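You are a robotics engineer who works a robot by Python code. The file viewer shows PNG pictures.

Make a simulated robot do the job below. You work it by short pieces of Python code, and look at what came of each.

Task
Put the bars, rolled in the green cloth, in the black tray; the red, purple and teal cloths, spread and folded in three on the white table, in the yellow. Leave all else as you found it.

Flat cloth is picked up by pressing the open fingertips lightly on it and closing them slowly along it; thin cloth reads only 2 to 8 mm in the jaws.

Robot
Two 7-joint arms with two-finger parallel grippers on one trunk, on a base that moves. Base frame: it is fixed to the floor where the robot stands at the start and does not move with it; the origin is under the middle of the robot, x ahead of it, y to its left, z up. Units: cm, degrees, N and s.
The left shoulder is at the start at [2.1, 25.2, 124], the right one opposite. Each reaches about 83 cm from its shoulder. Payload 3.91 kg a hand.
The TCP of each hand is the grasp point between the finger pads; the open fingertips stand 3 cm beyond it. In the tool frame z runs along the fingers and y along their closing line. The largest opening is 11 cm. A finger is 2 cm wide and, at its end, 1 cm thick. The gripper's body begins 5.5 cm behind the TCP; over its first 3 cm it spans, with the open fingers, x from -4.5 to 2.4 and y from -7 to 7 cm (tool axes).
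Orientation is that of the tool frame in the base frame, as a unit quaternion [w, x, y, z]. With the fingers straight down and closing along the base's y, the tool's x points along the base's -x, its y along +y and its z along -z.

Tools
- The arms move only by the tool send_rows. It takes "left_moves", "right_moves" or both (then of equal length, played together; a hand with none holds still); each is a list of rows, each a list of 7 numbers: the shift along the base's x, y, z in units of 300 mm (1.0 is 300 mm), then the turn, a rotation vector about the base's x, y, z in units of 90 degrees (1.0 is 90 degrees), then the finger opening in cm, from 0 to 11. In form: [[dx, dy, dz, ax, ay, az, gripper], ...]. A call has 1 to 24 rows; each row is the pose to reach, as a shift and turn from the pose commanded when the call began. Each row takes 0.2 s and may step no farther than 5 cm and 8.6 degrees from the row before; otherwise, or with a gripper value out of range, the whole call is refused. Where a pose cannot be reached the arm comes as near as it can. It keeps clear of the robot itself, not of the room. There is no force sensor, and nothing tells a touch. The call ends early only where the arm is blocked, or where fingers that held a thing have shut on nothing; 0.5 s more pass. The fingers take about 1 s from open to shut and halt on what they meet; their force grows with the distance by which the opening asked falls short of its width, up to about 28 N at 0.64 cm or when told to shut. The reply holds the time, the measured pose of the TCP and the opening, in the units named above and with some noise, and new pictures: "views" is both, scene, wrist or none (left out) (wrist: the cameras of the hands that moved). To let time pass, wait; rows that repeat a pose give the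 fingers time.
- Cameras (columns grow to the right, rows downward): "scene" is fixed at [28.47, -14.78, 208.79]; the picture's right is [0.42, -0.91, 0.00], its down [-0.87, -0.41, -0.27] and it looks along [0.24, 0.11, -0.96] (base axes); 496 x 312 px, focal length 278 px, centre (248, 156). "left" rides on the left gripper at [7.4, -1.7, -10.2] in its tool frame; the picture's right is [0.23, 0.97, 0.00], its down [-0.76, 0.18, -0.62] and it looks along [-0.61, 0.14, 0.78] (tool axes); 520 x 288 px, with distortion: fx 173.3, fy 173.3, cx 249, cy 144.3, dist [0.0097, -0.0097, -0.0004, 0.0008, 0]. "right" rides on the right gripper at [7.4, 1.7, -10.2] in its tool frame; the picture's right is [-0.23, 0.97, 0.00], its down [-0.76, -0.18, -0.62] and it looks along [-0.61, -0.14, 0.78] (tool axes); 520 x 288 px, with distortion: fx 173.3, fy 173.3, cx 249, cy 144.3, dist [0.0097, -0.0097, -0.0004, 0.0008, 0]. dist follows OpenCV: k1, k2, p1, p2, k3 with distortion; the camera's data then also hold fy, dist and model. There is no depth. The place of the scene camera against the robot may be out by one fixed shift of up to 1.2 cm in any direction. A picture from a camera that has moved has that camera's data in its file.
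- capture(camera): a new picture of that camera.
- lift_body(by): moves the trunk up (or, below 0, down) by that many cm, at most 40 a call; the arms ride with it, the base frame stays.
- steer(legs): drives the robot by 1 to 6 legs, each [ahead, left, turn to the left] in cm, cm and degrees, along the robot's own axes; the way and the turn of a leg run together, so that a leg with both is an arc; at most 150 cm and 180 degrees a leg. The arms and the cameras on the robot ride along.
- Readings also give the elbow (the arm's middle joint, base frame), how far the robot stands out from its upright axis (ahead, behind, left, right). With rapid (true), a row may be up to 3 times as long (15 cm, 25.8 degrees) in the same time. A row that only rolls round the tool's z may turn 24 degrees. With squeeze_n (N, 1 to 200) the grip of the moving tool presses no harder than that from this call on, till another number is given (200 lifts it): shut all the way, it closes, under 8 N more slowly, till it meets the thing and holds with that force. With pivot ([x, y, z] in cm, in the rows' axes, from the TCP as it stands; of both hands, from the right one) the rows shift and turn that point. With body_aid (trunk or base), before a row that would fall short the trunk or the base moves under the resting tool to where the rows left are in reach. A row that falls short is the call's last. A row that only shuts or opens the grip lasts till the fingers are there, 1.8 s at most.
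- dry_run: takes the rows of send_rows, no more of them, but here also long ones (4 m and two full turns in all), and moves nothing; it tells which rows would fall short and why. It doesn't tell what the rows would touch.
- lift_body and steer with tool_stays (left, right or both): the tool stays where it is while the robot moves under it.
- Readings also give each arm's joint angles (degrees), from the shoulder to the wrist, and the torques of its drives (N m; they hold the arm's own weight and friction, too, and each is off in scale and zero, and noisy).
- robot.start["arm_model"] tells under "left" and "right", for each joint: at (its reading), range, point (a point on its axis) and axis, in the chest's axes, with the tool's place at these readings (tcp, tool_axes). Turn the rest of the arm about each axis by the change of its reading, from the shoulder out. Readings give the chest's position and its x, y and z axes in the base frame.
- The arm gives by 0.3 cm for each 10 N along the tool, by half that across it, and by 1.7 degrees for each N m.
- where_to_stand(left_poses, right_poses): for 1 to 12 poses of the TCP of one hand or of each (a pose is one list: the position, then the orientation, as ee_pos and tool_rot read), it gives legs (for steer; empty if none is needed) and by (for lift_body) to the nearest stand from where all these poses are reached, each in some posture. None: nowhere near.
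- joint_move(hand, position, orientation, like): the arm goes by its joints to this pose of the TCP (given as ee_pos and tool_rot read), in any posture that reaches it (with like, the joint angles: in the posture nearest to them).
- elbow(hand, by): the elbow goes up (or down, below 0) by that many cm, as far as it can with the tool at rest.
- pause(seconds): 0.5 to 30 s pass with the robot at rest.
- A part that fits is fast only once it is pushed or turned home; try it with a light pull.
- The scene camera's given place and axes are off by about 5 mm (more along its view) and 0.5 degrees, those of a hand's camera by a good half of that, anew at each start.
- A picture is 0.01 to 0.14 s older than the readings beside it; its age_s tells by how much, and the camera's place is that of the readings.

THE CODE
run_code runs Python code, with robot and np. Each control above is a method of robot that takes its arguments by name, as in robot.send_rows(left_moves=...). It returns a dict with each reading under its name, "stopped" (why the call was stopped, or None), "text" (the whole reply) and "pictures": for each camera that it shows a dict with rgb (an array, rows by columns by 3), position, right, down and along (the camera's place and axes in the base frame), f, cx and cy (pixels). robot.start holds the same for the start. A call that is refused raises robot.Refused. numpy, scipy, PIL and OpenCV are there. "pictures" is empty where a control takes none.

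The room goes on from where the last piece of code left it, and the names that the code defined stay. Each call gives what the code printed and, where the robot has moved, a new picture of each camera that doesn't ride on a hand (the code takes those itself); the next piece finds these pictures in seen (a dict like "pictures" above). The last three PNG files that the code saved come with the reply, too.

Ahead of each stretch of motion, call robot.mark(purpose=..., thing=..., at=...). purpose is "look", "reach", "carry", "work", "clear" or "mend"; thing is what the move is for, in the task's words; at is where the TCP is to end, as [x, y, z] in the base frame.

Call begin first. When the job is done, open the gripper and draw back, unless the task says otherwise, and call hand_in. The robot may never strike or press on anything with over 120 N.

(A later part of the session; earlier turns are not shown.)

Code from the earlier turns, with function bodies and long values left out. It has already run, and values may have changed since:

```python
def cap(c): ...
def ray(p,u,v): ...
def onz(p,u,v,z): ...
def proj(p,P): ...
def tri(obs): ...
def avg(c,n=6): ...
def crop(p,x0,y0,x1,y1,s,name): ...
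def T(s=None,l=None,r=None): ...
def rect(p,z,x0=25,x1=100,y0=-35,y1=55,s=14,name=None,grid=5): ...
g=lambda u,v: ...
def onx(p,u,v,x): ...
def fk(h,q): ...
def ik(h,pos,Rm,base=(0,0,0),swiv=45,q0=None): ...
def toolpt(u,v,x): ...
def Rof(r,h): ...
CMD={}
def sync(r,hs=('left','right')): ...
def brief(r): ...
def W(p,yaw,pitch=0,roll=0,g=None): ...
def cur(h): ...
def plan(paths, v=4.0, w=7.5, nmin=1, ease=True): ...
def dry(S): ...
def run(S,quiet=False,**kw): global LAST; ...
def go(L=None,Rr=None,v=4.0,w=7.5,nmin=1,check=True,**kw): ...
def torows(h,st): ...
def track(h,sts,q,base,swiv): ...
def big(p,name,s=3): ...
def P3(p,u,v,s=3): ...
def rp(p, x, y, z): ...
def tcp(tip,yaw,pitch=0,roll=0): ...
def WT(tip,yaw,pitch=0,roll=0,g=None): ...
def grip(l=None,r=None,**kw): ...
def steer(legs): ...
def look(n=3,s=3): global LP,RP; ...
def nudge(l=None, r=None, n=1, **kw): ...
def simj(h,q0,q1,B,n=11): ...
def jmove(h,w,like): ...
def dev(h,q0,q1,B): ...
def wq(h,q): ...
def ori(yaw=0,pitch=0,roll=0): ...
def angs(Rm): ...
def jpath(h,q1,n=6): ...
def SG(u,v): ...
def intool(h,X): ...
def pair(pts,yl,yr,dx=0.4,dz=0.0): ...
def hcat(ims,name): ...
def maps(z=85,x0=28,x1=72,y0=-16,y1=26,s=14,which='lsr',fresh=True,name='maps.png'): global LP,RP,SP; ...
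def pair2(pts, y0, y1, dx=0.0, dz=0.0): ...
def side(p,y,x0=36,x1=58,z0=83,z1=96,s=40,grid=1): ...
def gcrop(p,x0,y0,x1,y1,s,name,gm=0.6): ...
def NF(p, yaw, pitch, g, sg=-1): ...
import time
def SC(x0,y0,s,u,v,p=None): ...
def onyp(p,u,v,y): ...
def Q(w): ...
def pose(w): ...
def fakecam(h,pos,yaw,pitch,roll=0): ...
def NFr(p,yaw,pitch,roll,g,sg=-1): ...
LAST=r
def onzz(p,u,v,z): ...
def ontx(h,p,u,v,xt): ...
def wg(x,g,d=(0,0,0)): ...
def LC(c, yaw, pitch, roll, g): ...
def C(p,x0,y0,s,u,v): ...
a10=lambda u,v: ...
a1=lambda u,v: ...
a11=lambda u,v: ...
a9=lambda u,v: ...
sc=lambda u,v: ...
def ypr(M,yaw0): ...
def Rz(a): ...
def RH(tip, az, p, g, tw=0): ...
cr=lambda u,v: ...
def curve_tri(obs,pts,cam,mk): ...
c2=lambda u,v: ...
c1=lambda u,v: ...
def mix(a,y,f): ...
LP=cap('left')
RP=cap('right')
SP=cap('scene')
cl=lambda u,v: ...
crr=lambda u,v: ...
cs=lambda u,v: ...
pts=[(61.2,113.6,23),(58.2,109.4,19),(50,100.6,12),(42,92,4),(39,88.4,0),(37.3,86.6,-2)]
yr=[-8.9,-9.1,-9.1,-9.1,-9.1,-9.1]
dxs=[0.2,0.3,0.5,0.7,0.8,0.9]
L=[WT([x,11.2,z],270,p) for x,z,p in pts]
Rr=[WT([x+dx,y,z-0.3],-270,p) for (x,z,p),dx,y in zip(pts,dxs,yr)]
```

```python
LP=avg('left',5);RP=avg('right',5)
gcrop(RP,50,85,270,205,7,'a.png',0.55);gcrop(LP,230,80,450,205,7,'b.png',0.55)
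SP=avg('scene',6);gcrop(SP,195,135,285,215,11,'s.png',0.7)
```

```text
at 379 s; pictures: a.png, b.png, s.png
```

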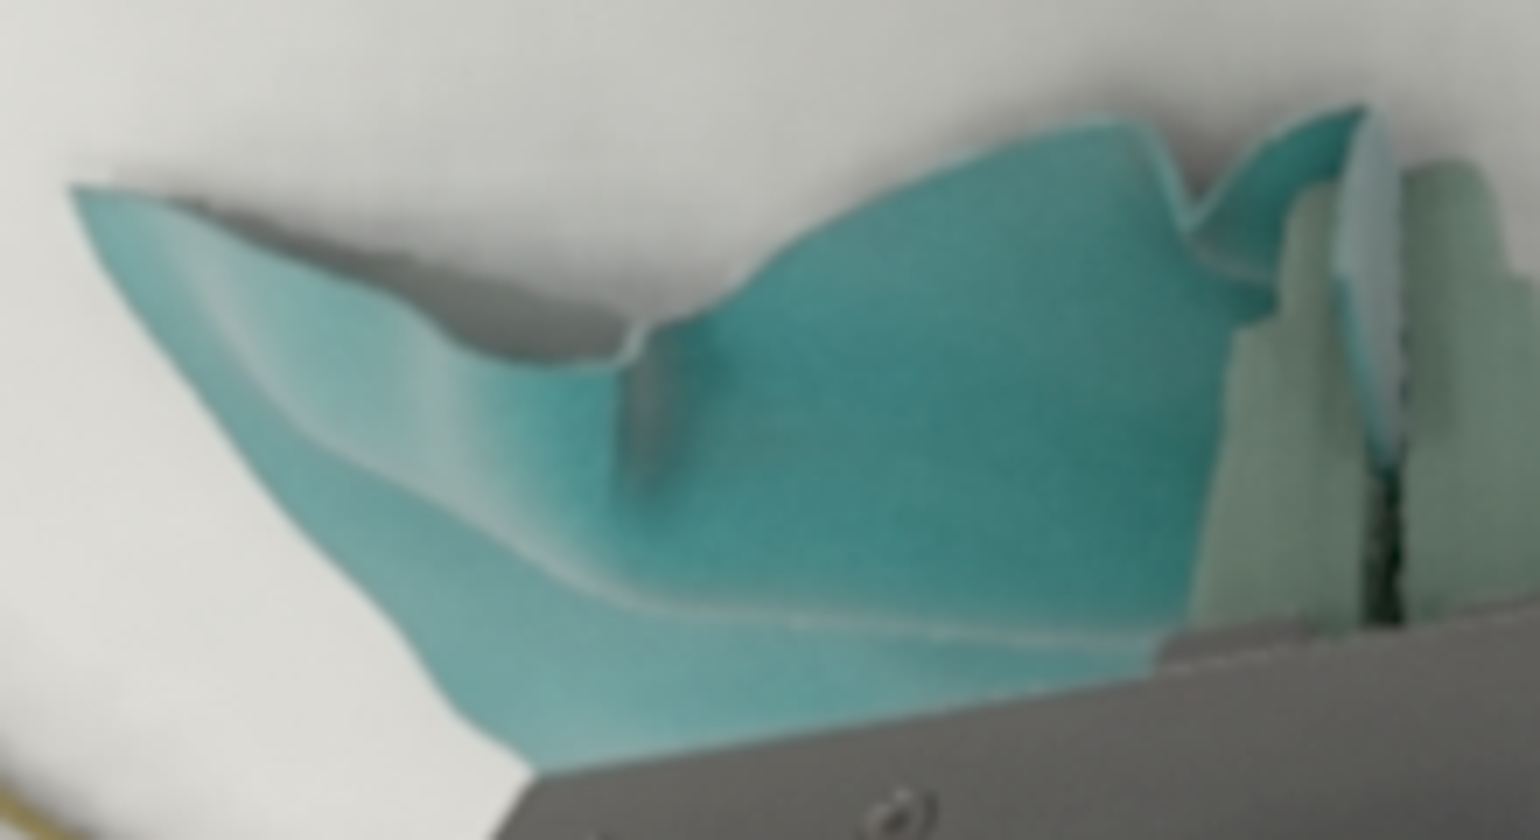

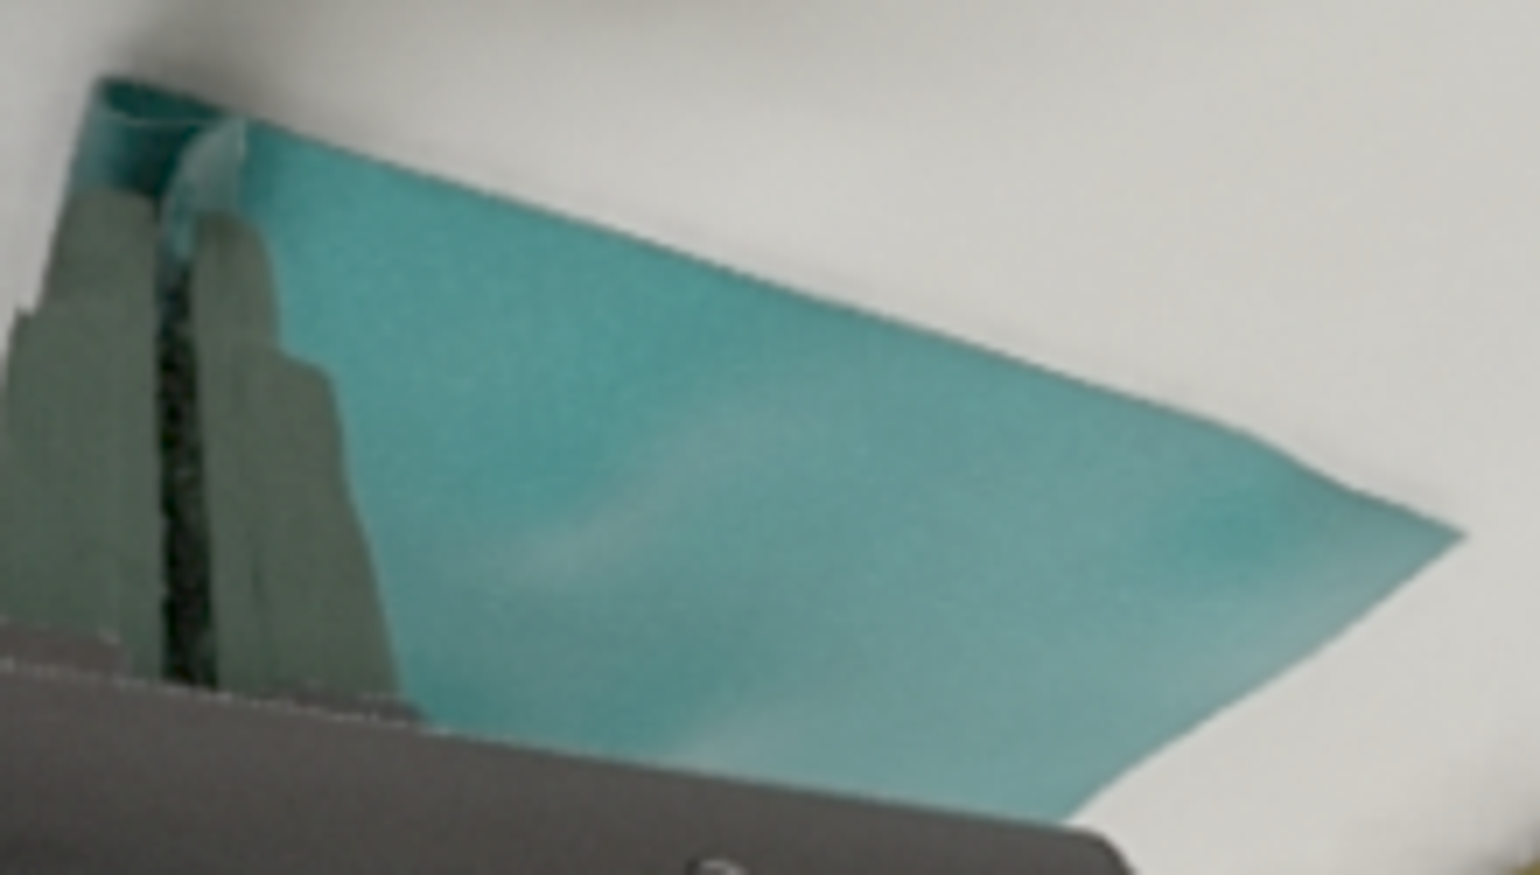

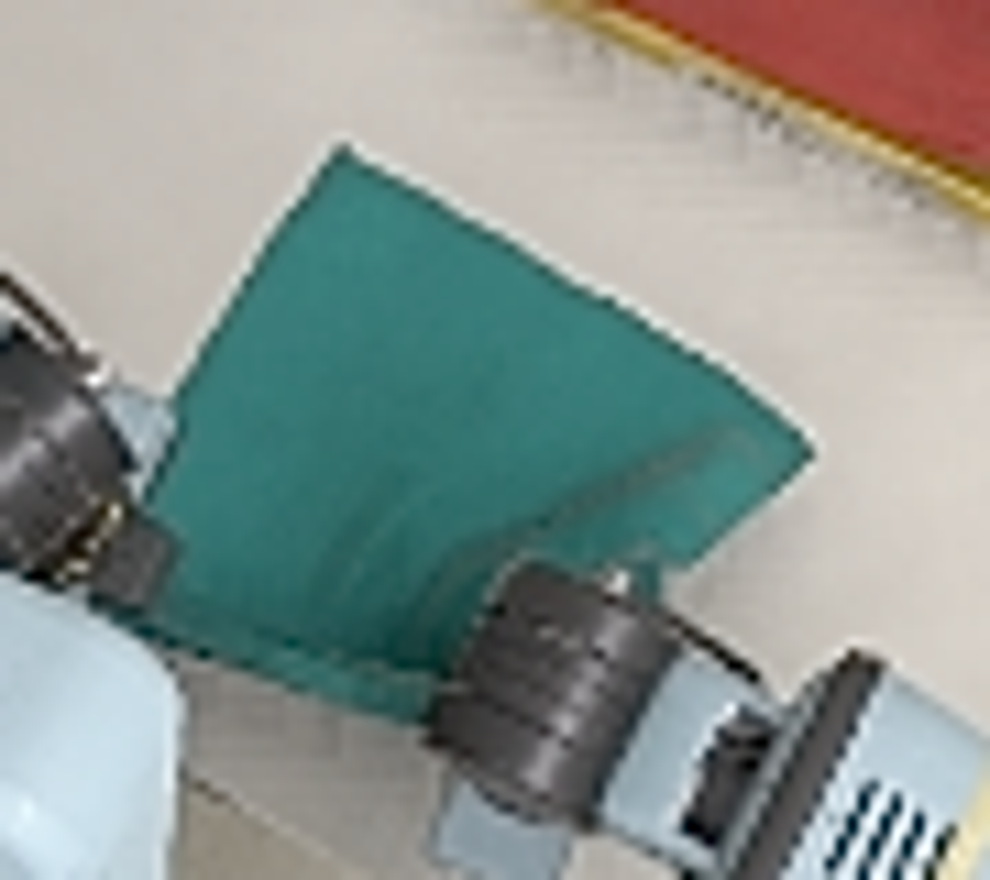

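```python
ra=lambda u,v:C(RP,50,85,7,u,v);la=lambda u,v:C(LP,230,80,7,u,v);sa=lambda u,v:C(SP,195,135,11,u,v)
print('C',tri([ra(68,185),sa(818,455)]),onz(*ra(68,185),84.85))
print('D',tri([la(1470,535),sa(343,143)]),onz(*la(1470,535),85))
edge=[(68,185),(170,203),(260,243),(390,295),(470,348),(540,365),(620,355),(640,325),(700,315),(750,280),(800,240),(900,188),(1000,148),(1090,122),(1135,118),(1165,170),(1190,230),(1240,170),(1300,125),(1365,105)]
for yy in (-11.3,-11.8):
    P=np.array([onyp(*ra(u,v),yy) for u,v in edge]);print(yy,P[:,[0,2]].tolist(),np.linalg.norm(np.diff(P,axis=0),axis=1).sum())
for xt in (2,2.5,3): print(xt,'B',ontx('right',RP,(50+1340/7)*3,(85+280/7)*3,xt),'edge low',ontx('right',RP,(50+1365/7)*3,(85+105/7)*3,xt))
print('hem into jaws',ontx('right',RP,(50+1392/7)*3,(85+470/7)*3,1.0))
hcat([side(RP,-11.3,34,58,83,93,s=55)],'side.png')
```

```text
C (array([ 55.08, -13.08,  84.5 ]), [0.17, 0.17]) [ 54.69928054 -13.32290687  84.85      ]
D (array([58.74, 10.76, 85.14]), [0.03, 0.03]) [58.97501602 10.71150271 85.        ]
-11.3 [[65.6, 75.8], [60.2, 79.1], [55.5, 82.6], [50.9, 85.9], [48.4, 88.0], [47.1, 88.8], [46.1, 88.9], [46.1, 88.4], [45.4, 88.5], [45.0, 87.9], [44.7, 87.2], [43.7, 86.4], [42.6, 85.9], [41.5, 85.7], [40.9, 86.0], [40.3, 87.6], [39.9, 89.1], [39.5, 88.0], [38.8, 87.2], [38.1, 87.1]] 36.81558760815483
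-11.8 [[62.9, 78.0], [58.0, 81.1], [53.7, 84.2], [49.6, 87.2], [47.3, 89.1], [46.1, 89.8], [45.2, 89.9], [45.3, 89.4], [44.6, 89.5], [44.3, 89.0], [44.0, 88.3], [43.1, 87.6], [42.1, 87.2], [41.1, 87.0], [40.5, 87.2], [40.0, 88.7], [39.6, 90.0], [39.2, 89.1], [38.7, 88.4], [38.0, 88.3]] 33.382302950078476
2 B [ 2.   -0.12 -0.96] edge low [2.   0.05 2.63]
2.5 B [ 2.5   0.04 -1.8 ] edge low [2.5  0.2  1.47]
3 B [ 3.    0.2  -2.63] edge low [3.   0.34 0.3 ]
hem into jaws [ 1.    0.12 -2.47]
at 379 s; pictures: side.png
```

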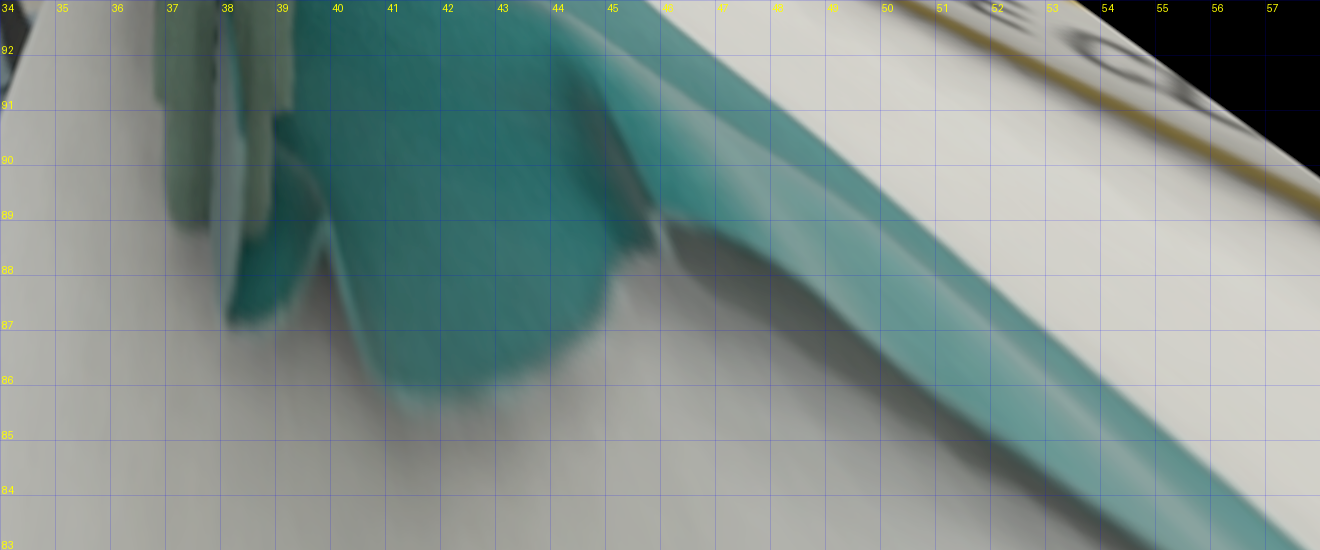

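```python
robot.mark(purpose='mend',thing='teal cloth',at=[63,11,116.5])
pts=[(40,90.5,1),(48,100.5,9),(57,110.5,17),(62,113.3,20),(64.3,113.3,20)]
yr=[-8.5,-7.9,-7.8,-7.8,-7.8];dxs=[0.6,0.3,0.3,0.3,0.3];dzs=[-.3,-.6,-.9,-1,-1]
L=[WT([x,11.1,z],270,p) for x,z,p in pts];Rr=[WT([x+dx,y,z+dz],-270,p) for (x,z,p),dx,y,dz in zip(pts,dxs,yr,dzs)]
r=go(L=L,Rr=Rr,v=[2,3,2.8,1.8,1.0],w=7)
time.sleep(1.0)
LP=cap('left');RP=cap('right');SP=cap('scene')
hcat([gcrop(LP,170,30,290,180,6,None,0.6),gcrop(RP,220,20,340,170,6,None,0.6)],'a.png');gcrop(SP,200,95,300,180,10,'s.png',0.8)
```

```text
dry 17 rows: every row is in reach
t 382.9 stopped None
left [63.35, 11.09, 116.08] err [ 0.08 -0.01 -0.04] [ 0.1  0.  -0.1] gap 0.24 q [117.7, 16.1, -93.2, 92.4, 85.6, -85.7, -13.9] tau [18.99, 0.55, 8.02, -1.9, -0.41, 0.01, 0.04] elb [46.4, 40.1, 132.8]
right [63.69, -7.79, 115.09] err [ 0.12  0.01 -0.03] [ 0.2  0.1 -0.1] gap 0.21 q [98.6, 36.0, -70.1, 104.5, 73.1, -99.8, -26.0] tau [21.33, 0.65, 9.19, -0.06, -0.5, 0.26, 0.08] elb [43.81, -33.89, 123.39]
at 384 s; pictures: scene, a.png, s.png
```

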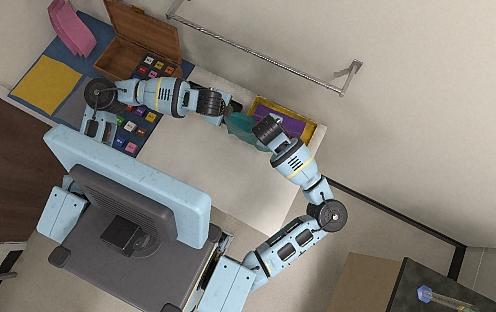

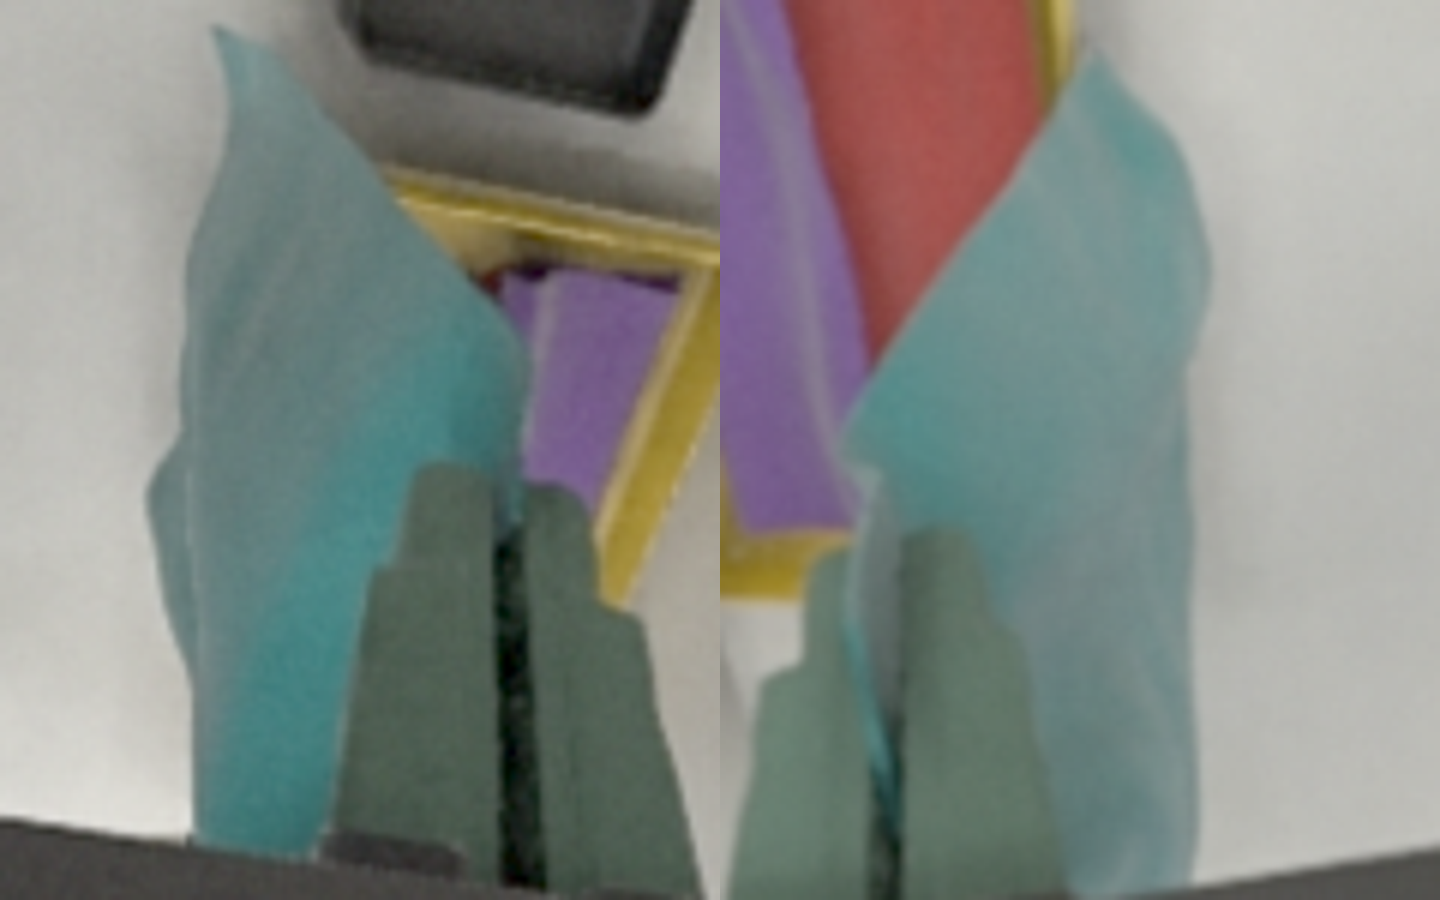

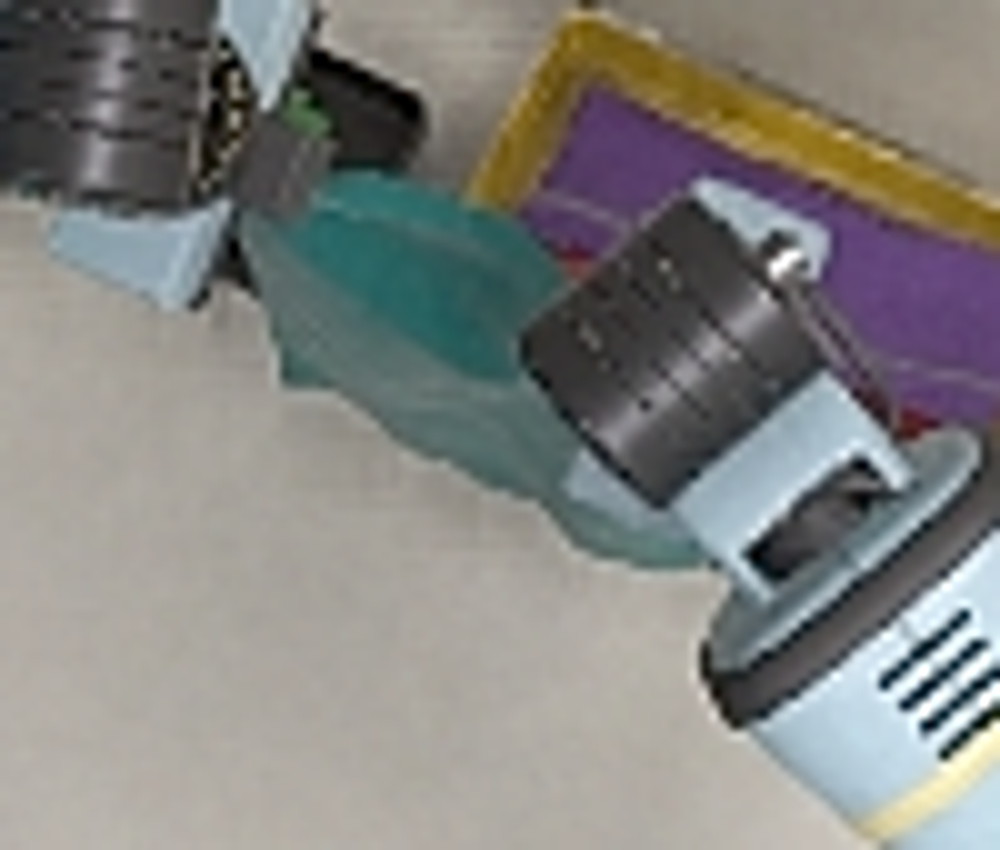

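```python
r=nudge(r=(0.3,-0.3,-0.6),n=4,squeeze_n=6)
time.sleep(1.2)
ims=[]
for i in range(3):
    p=cap('right');ims.append(gcrop(p,225,20,325,170,5,None,0.6));time.sleep(0.2)
hcat(ims,'a.png');SP=cap('scene');gcrop(SP,200,95,300,180,10,'s.png',0.8)
```

```text
t 385.5 stopped None
left [63.34, 11.11, 116.06] err [ 0.07  0.01 -0.06] [ 0.1  0.  -0.1] gap 0.24 q [117.7, 16.1, -93.2, 92.4, 85.6, -85.7, -13.8] tau [19.06, 0.61, 8.22, -2.05, -0.31, -0.04, 0.0] elb [46.4, 40.1, 132.8]
right [63.98, -8.05, 114.54] err [0.11 0.05 0.02] [ 0.2  0.1 -0.1] gap 0.24 q [98.0, 36.4, -70.4, 104.3, 72.5, -99.1, -26.5] tau [20.99, 1.42, 9.13, -0.1, -0.35, 0.17, 0.11] elb [43.7, -34.11, 123.1]
at 386 s; pictures: scene, a.png, s.png
```

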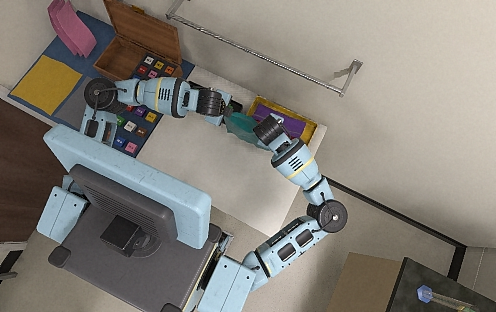

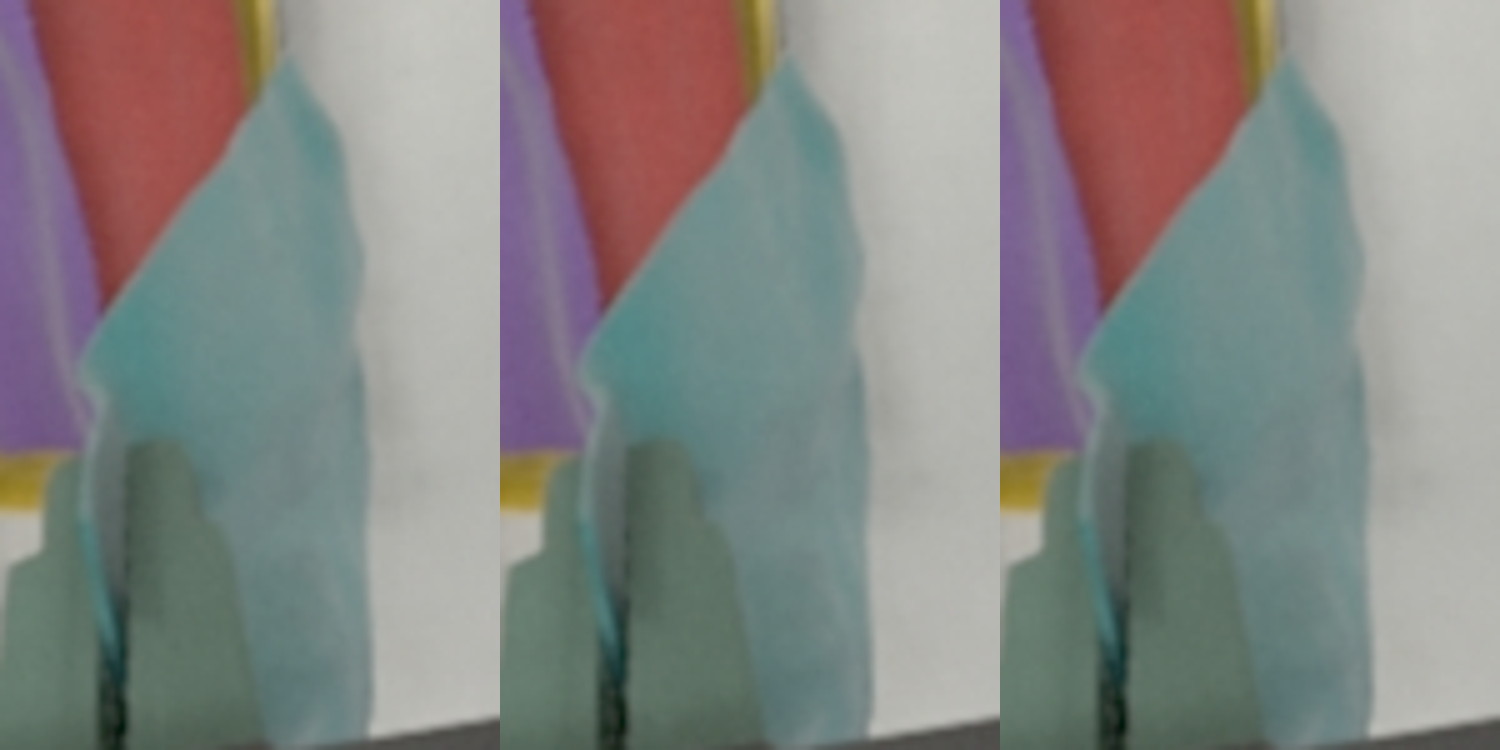

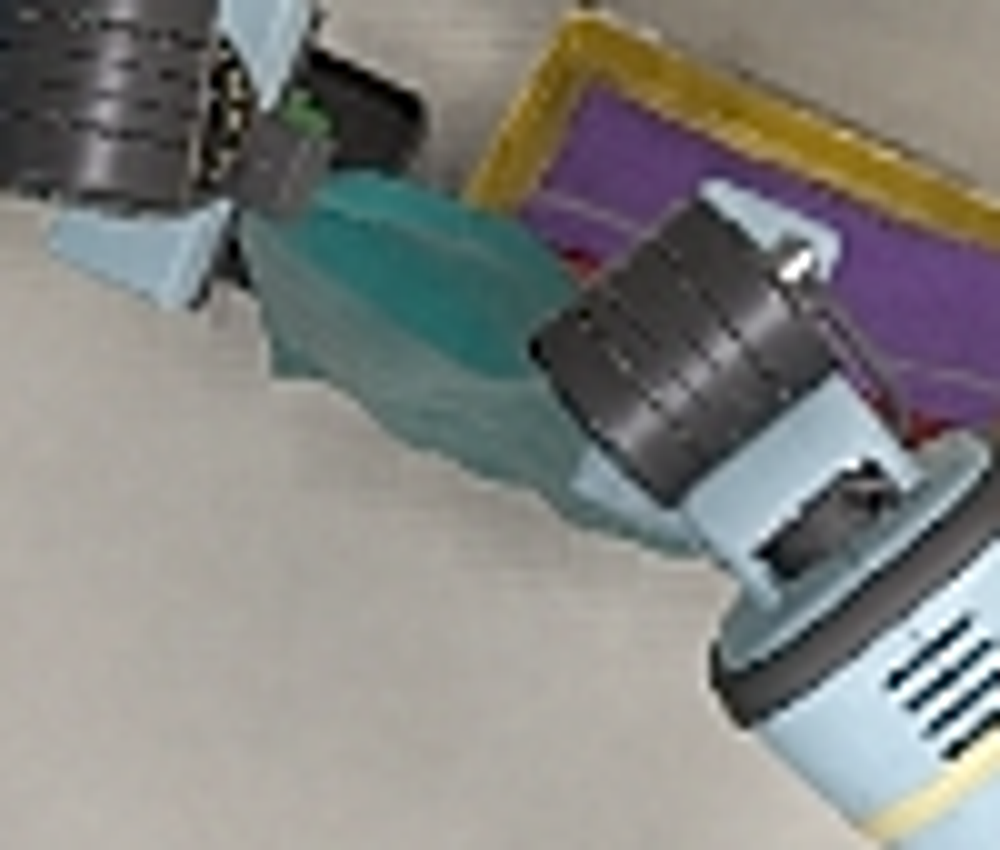

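```python
LP=avg('left',3);RP=avg('right',3);SP=avg('scene',3)
hcat([gcrop(LP,170,20,290,170,6,None,0.6),gcrop(RP,220,20,340,170,6,None,0.6)],'a.png')
print([ (CMD[h][0]+3*CMD[h][1][:,2]).round(2) for h in CMD])
for z in (86,87,88,89): print(z,'D scene',onz(*C(SP,200,95,10,272,376),z).round(1),'C',onz(*C(RP,225,20,5,290,52),z).round(1))
```

```text
[array([ 64.3,  11.1, 113.3]), array([ 64.9,  -8.1, 111.7])]
86 D scene [65.5 13.5 86. ] C [ 66.8 -10.7  86. ]
87 D scene [65.2 13.2 87. ] C [ 66.6 -10.9  87. ]
88 D scene [64.9 13.  88. ] C [ 66.4 -11.   88. ]
89 D scene [64.6 12.8 89. ] C [ 66.2 -11.1  89. ]
at 386 s; pictures: a.png
```

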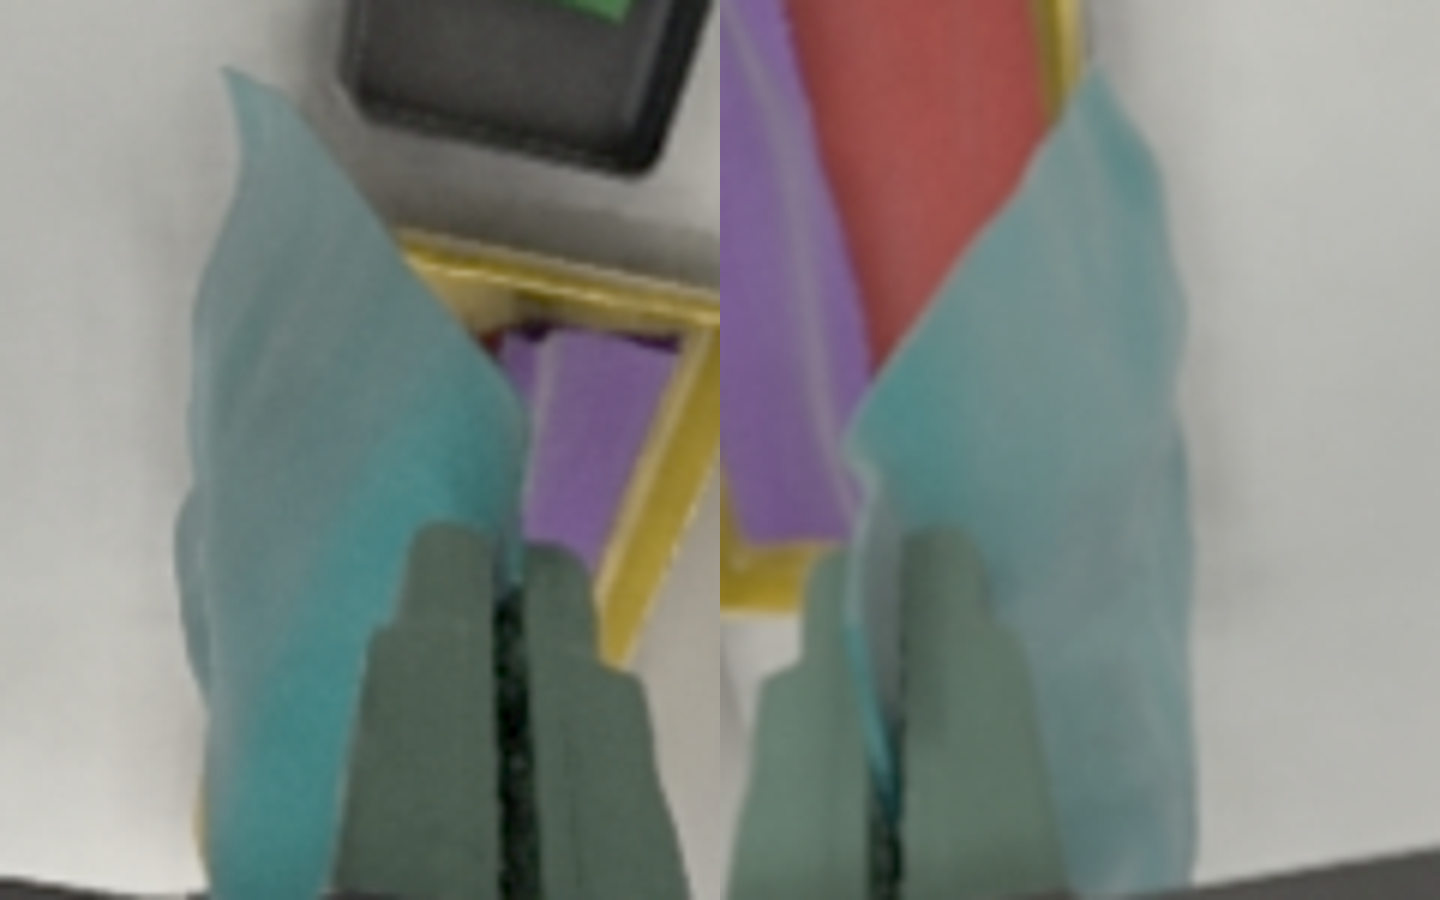

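```python
robot.mark(purpose='carry',thing='teal cloth',at=[37.6,11.2,89.7])
pl=[(63.6,111.3,19),(61.3,108.6,17),(52,99.6,12),(43,91.2,5),(39.5,88.0,2),(37.6,86.8,0)]
pr=[(64.1,109.4,19),(61.9,106.8,17),(53,98.2,12),(44.6,90.3,6),(41.6,87.6,4),(40.0,86.6,3)]
yr=[-8.3,-8.5,-8.6,-8.6,-8.6,-8.6]
L=[WT([x,11.2,z],270,p) for x,z,p in pl];Rr=[WT([x,y,z],-270,p) for (x,z,p),y in zip(pr,yr)]
r=go(L=L,Rr=Rr,v=[1.0,1.6,2.8,3,2,1.3],w=7)
look(2);hcat([rect(p,85,28,72,-20,22,s=12) for p in (LP,RP,avg('scene',3))],'m2.png')
```

```text
dry 18 rows: every row is in reach
t 390.1 stopped None
left [37.72, 11.19, 89.74] err [ 0.12 -0.01 -0.06] [0.1 0.1 0.1] gap 0.24 q [91.9, 14.4, -111.3, 123.8, 68.0, -76.5, 23.7] tau [14.46, -1.07, 6.81, 1.83, 0.03, -0.13, -0.01] elb [47.09, 39.38, 117.07]
right [39.9, -8.55, 89.61] err [0.06 0.05 0.01] [ 0.2  0.  -0.2] gap 0.24 q [68.1, 47.7, -88.8, 136.3, 53.7, -89.7, -1.3] tau [13.24, 2.73, 7.05, 3.59, 0.0, 0.01, 0.07] elb [35.71, -39.3, 110.3]
at 390 s; pictures: scene, left.png, right.png, m2.png
```

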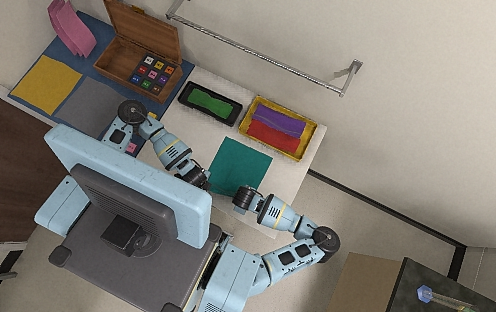

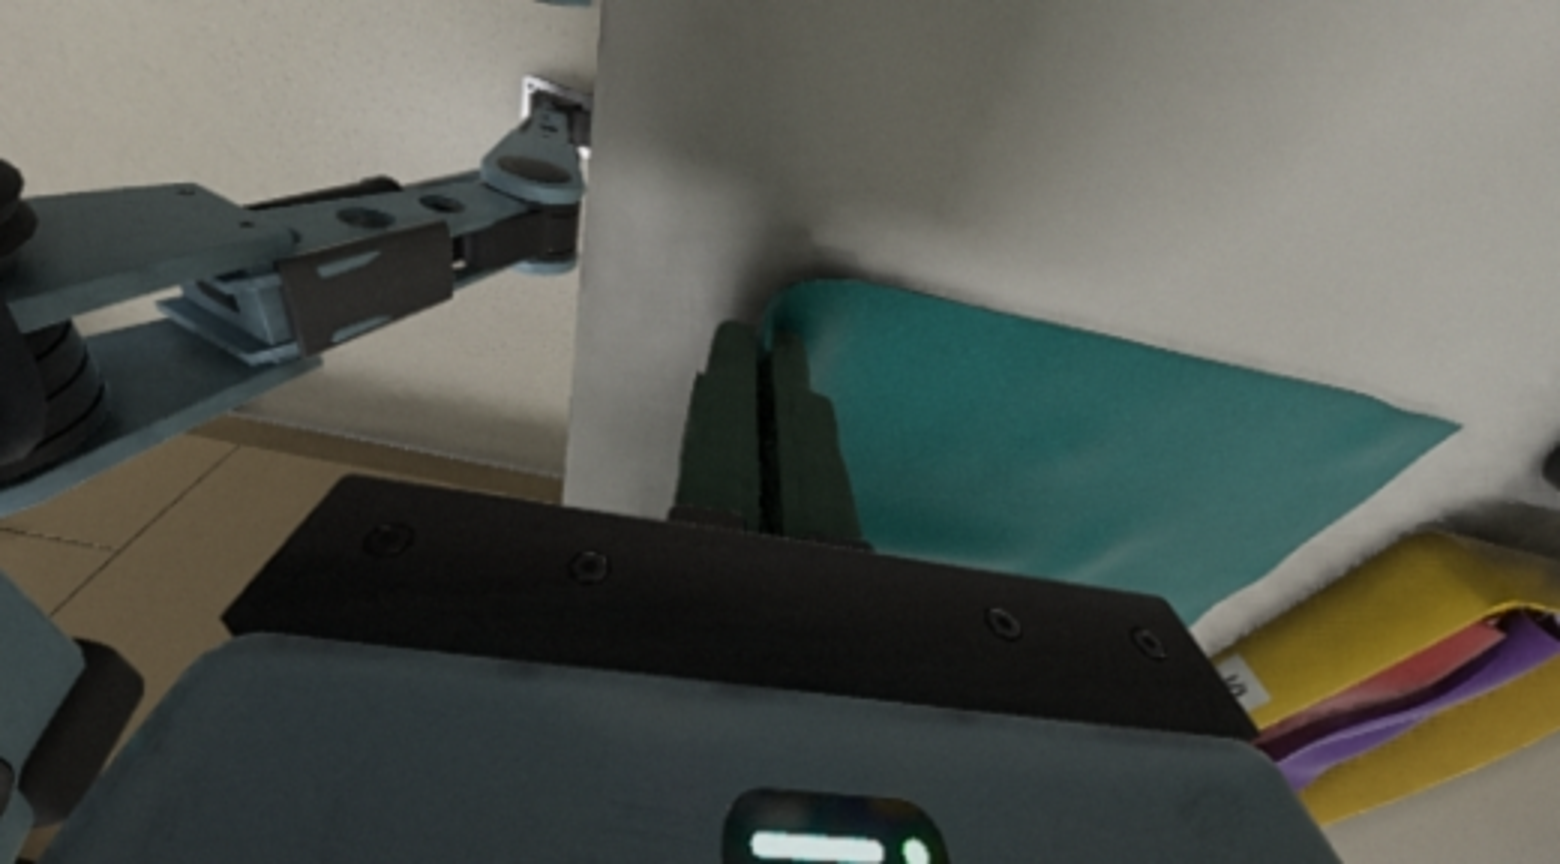

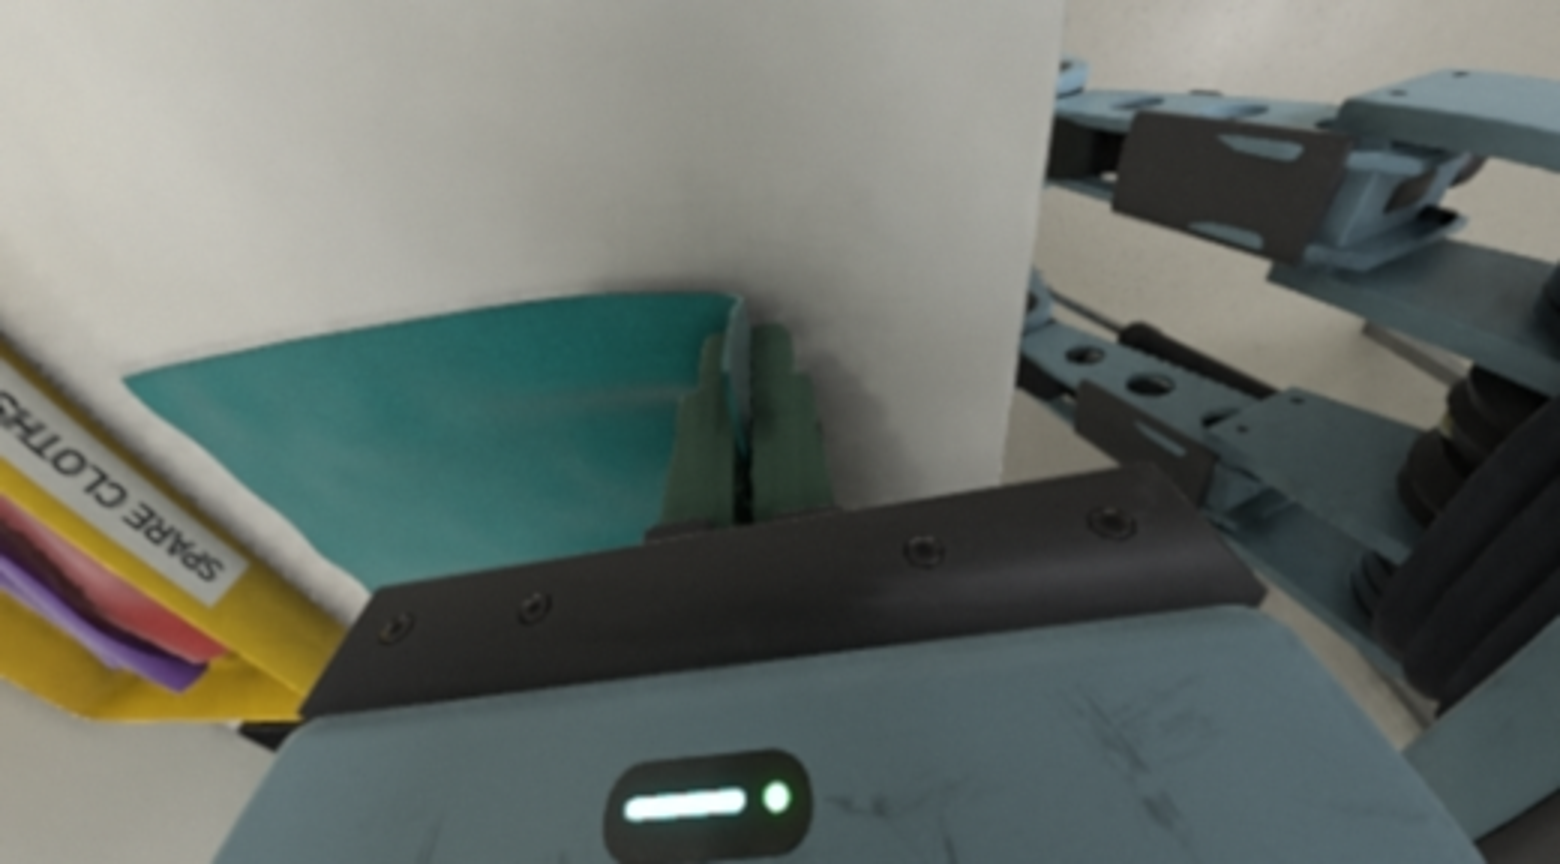

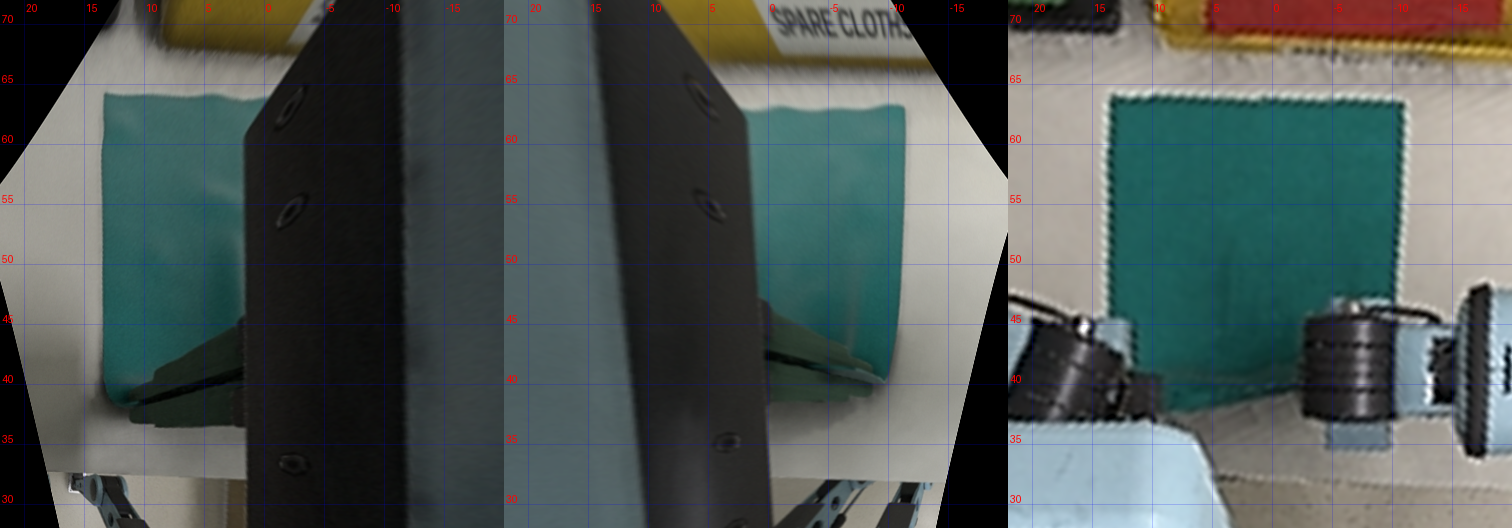

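```python
robot.mark(purpose='clear',thing='teal cloth',at=[38.5,11.3,93.5])
L=[WT([37.1,11.2,87.1],270,1,0,2.6),WT([36.8,11.2,88.6],270,1,0,6.1),WT([38.5,11.3,90.5],270,0,0,6.1)]
Rr=[WT([39.2,-8.6,86.9],-270,4,0,2.8),WT([38.4,-8.7,88.8],-270,4,0,7.0),WT([39.0,-9.0,91.3],-270,2,0,7.0)]
r=go(L=L,Rr=Rr,v=1.2,w=7,squeeze_n=200)
time.sleep(0.5)
look(3);SP=avg('scene',3);hcat([rect(p,85,28,72,-20,22,s=12) for p in (LP,RP,SP)],'m2.png')
```

```text
dry 6 rows: every row is in reach
t 391.6 stopped None
left [38.54, 11.25, 93.42] err [ 0.04 -0.05 -0.08] [ 0.2 -0.2  0.1] gap 6.12 q [96.2, 15.3, -107.9, 125.7, 73.5, -78.1, 23.0] tau [14.64, -0.32, 7.04, 1.1, 0.05, -0.13, -0.02] elb [47.39, 39.82, 119.69]
right [39.02, -8.99, 94.32] err [0.12 0.01 0.02] [ 0.2  0.1 -0.2] gap 7.03 q [72.0, 48.9, -84.3, 141.7, 62.3, -94.5, 1.0] tau [13.24, 2.43, 6.5, 2.38, -0.06, 0.11, 0.02] elb [36.2, -39.8, 112.2]
at 392 s; pictures: scene, left.png, right.png, m2.png
```

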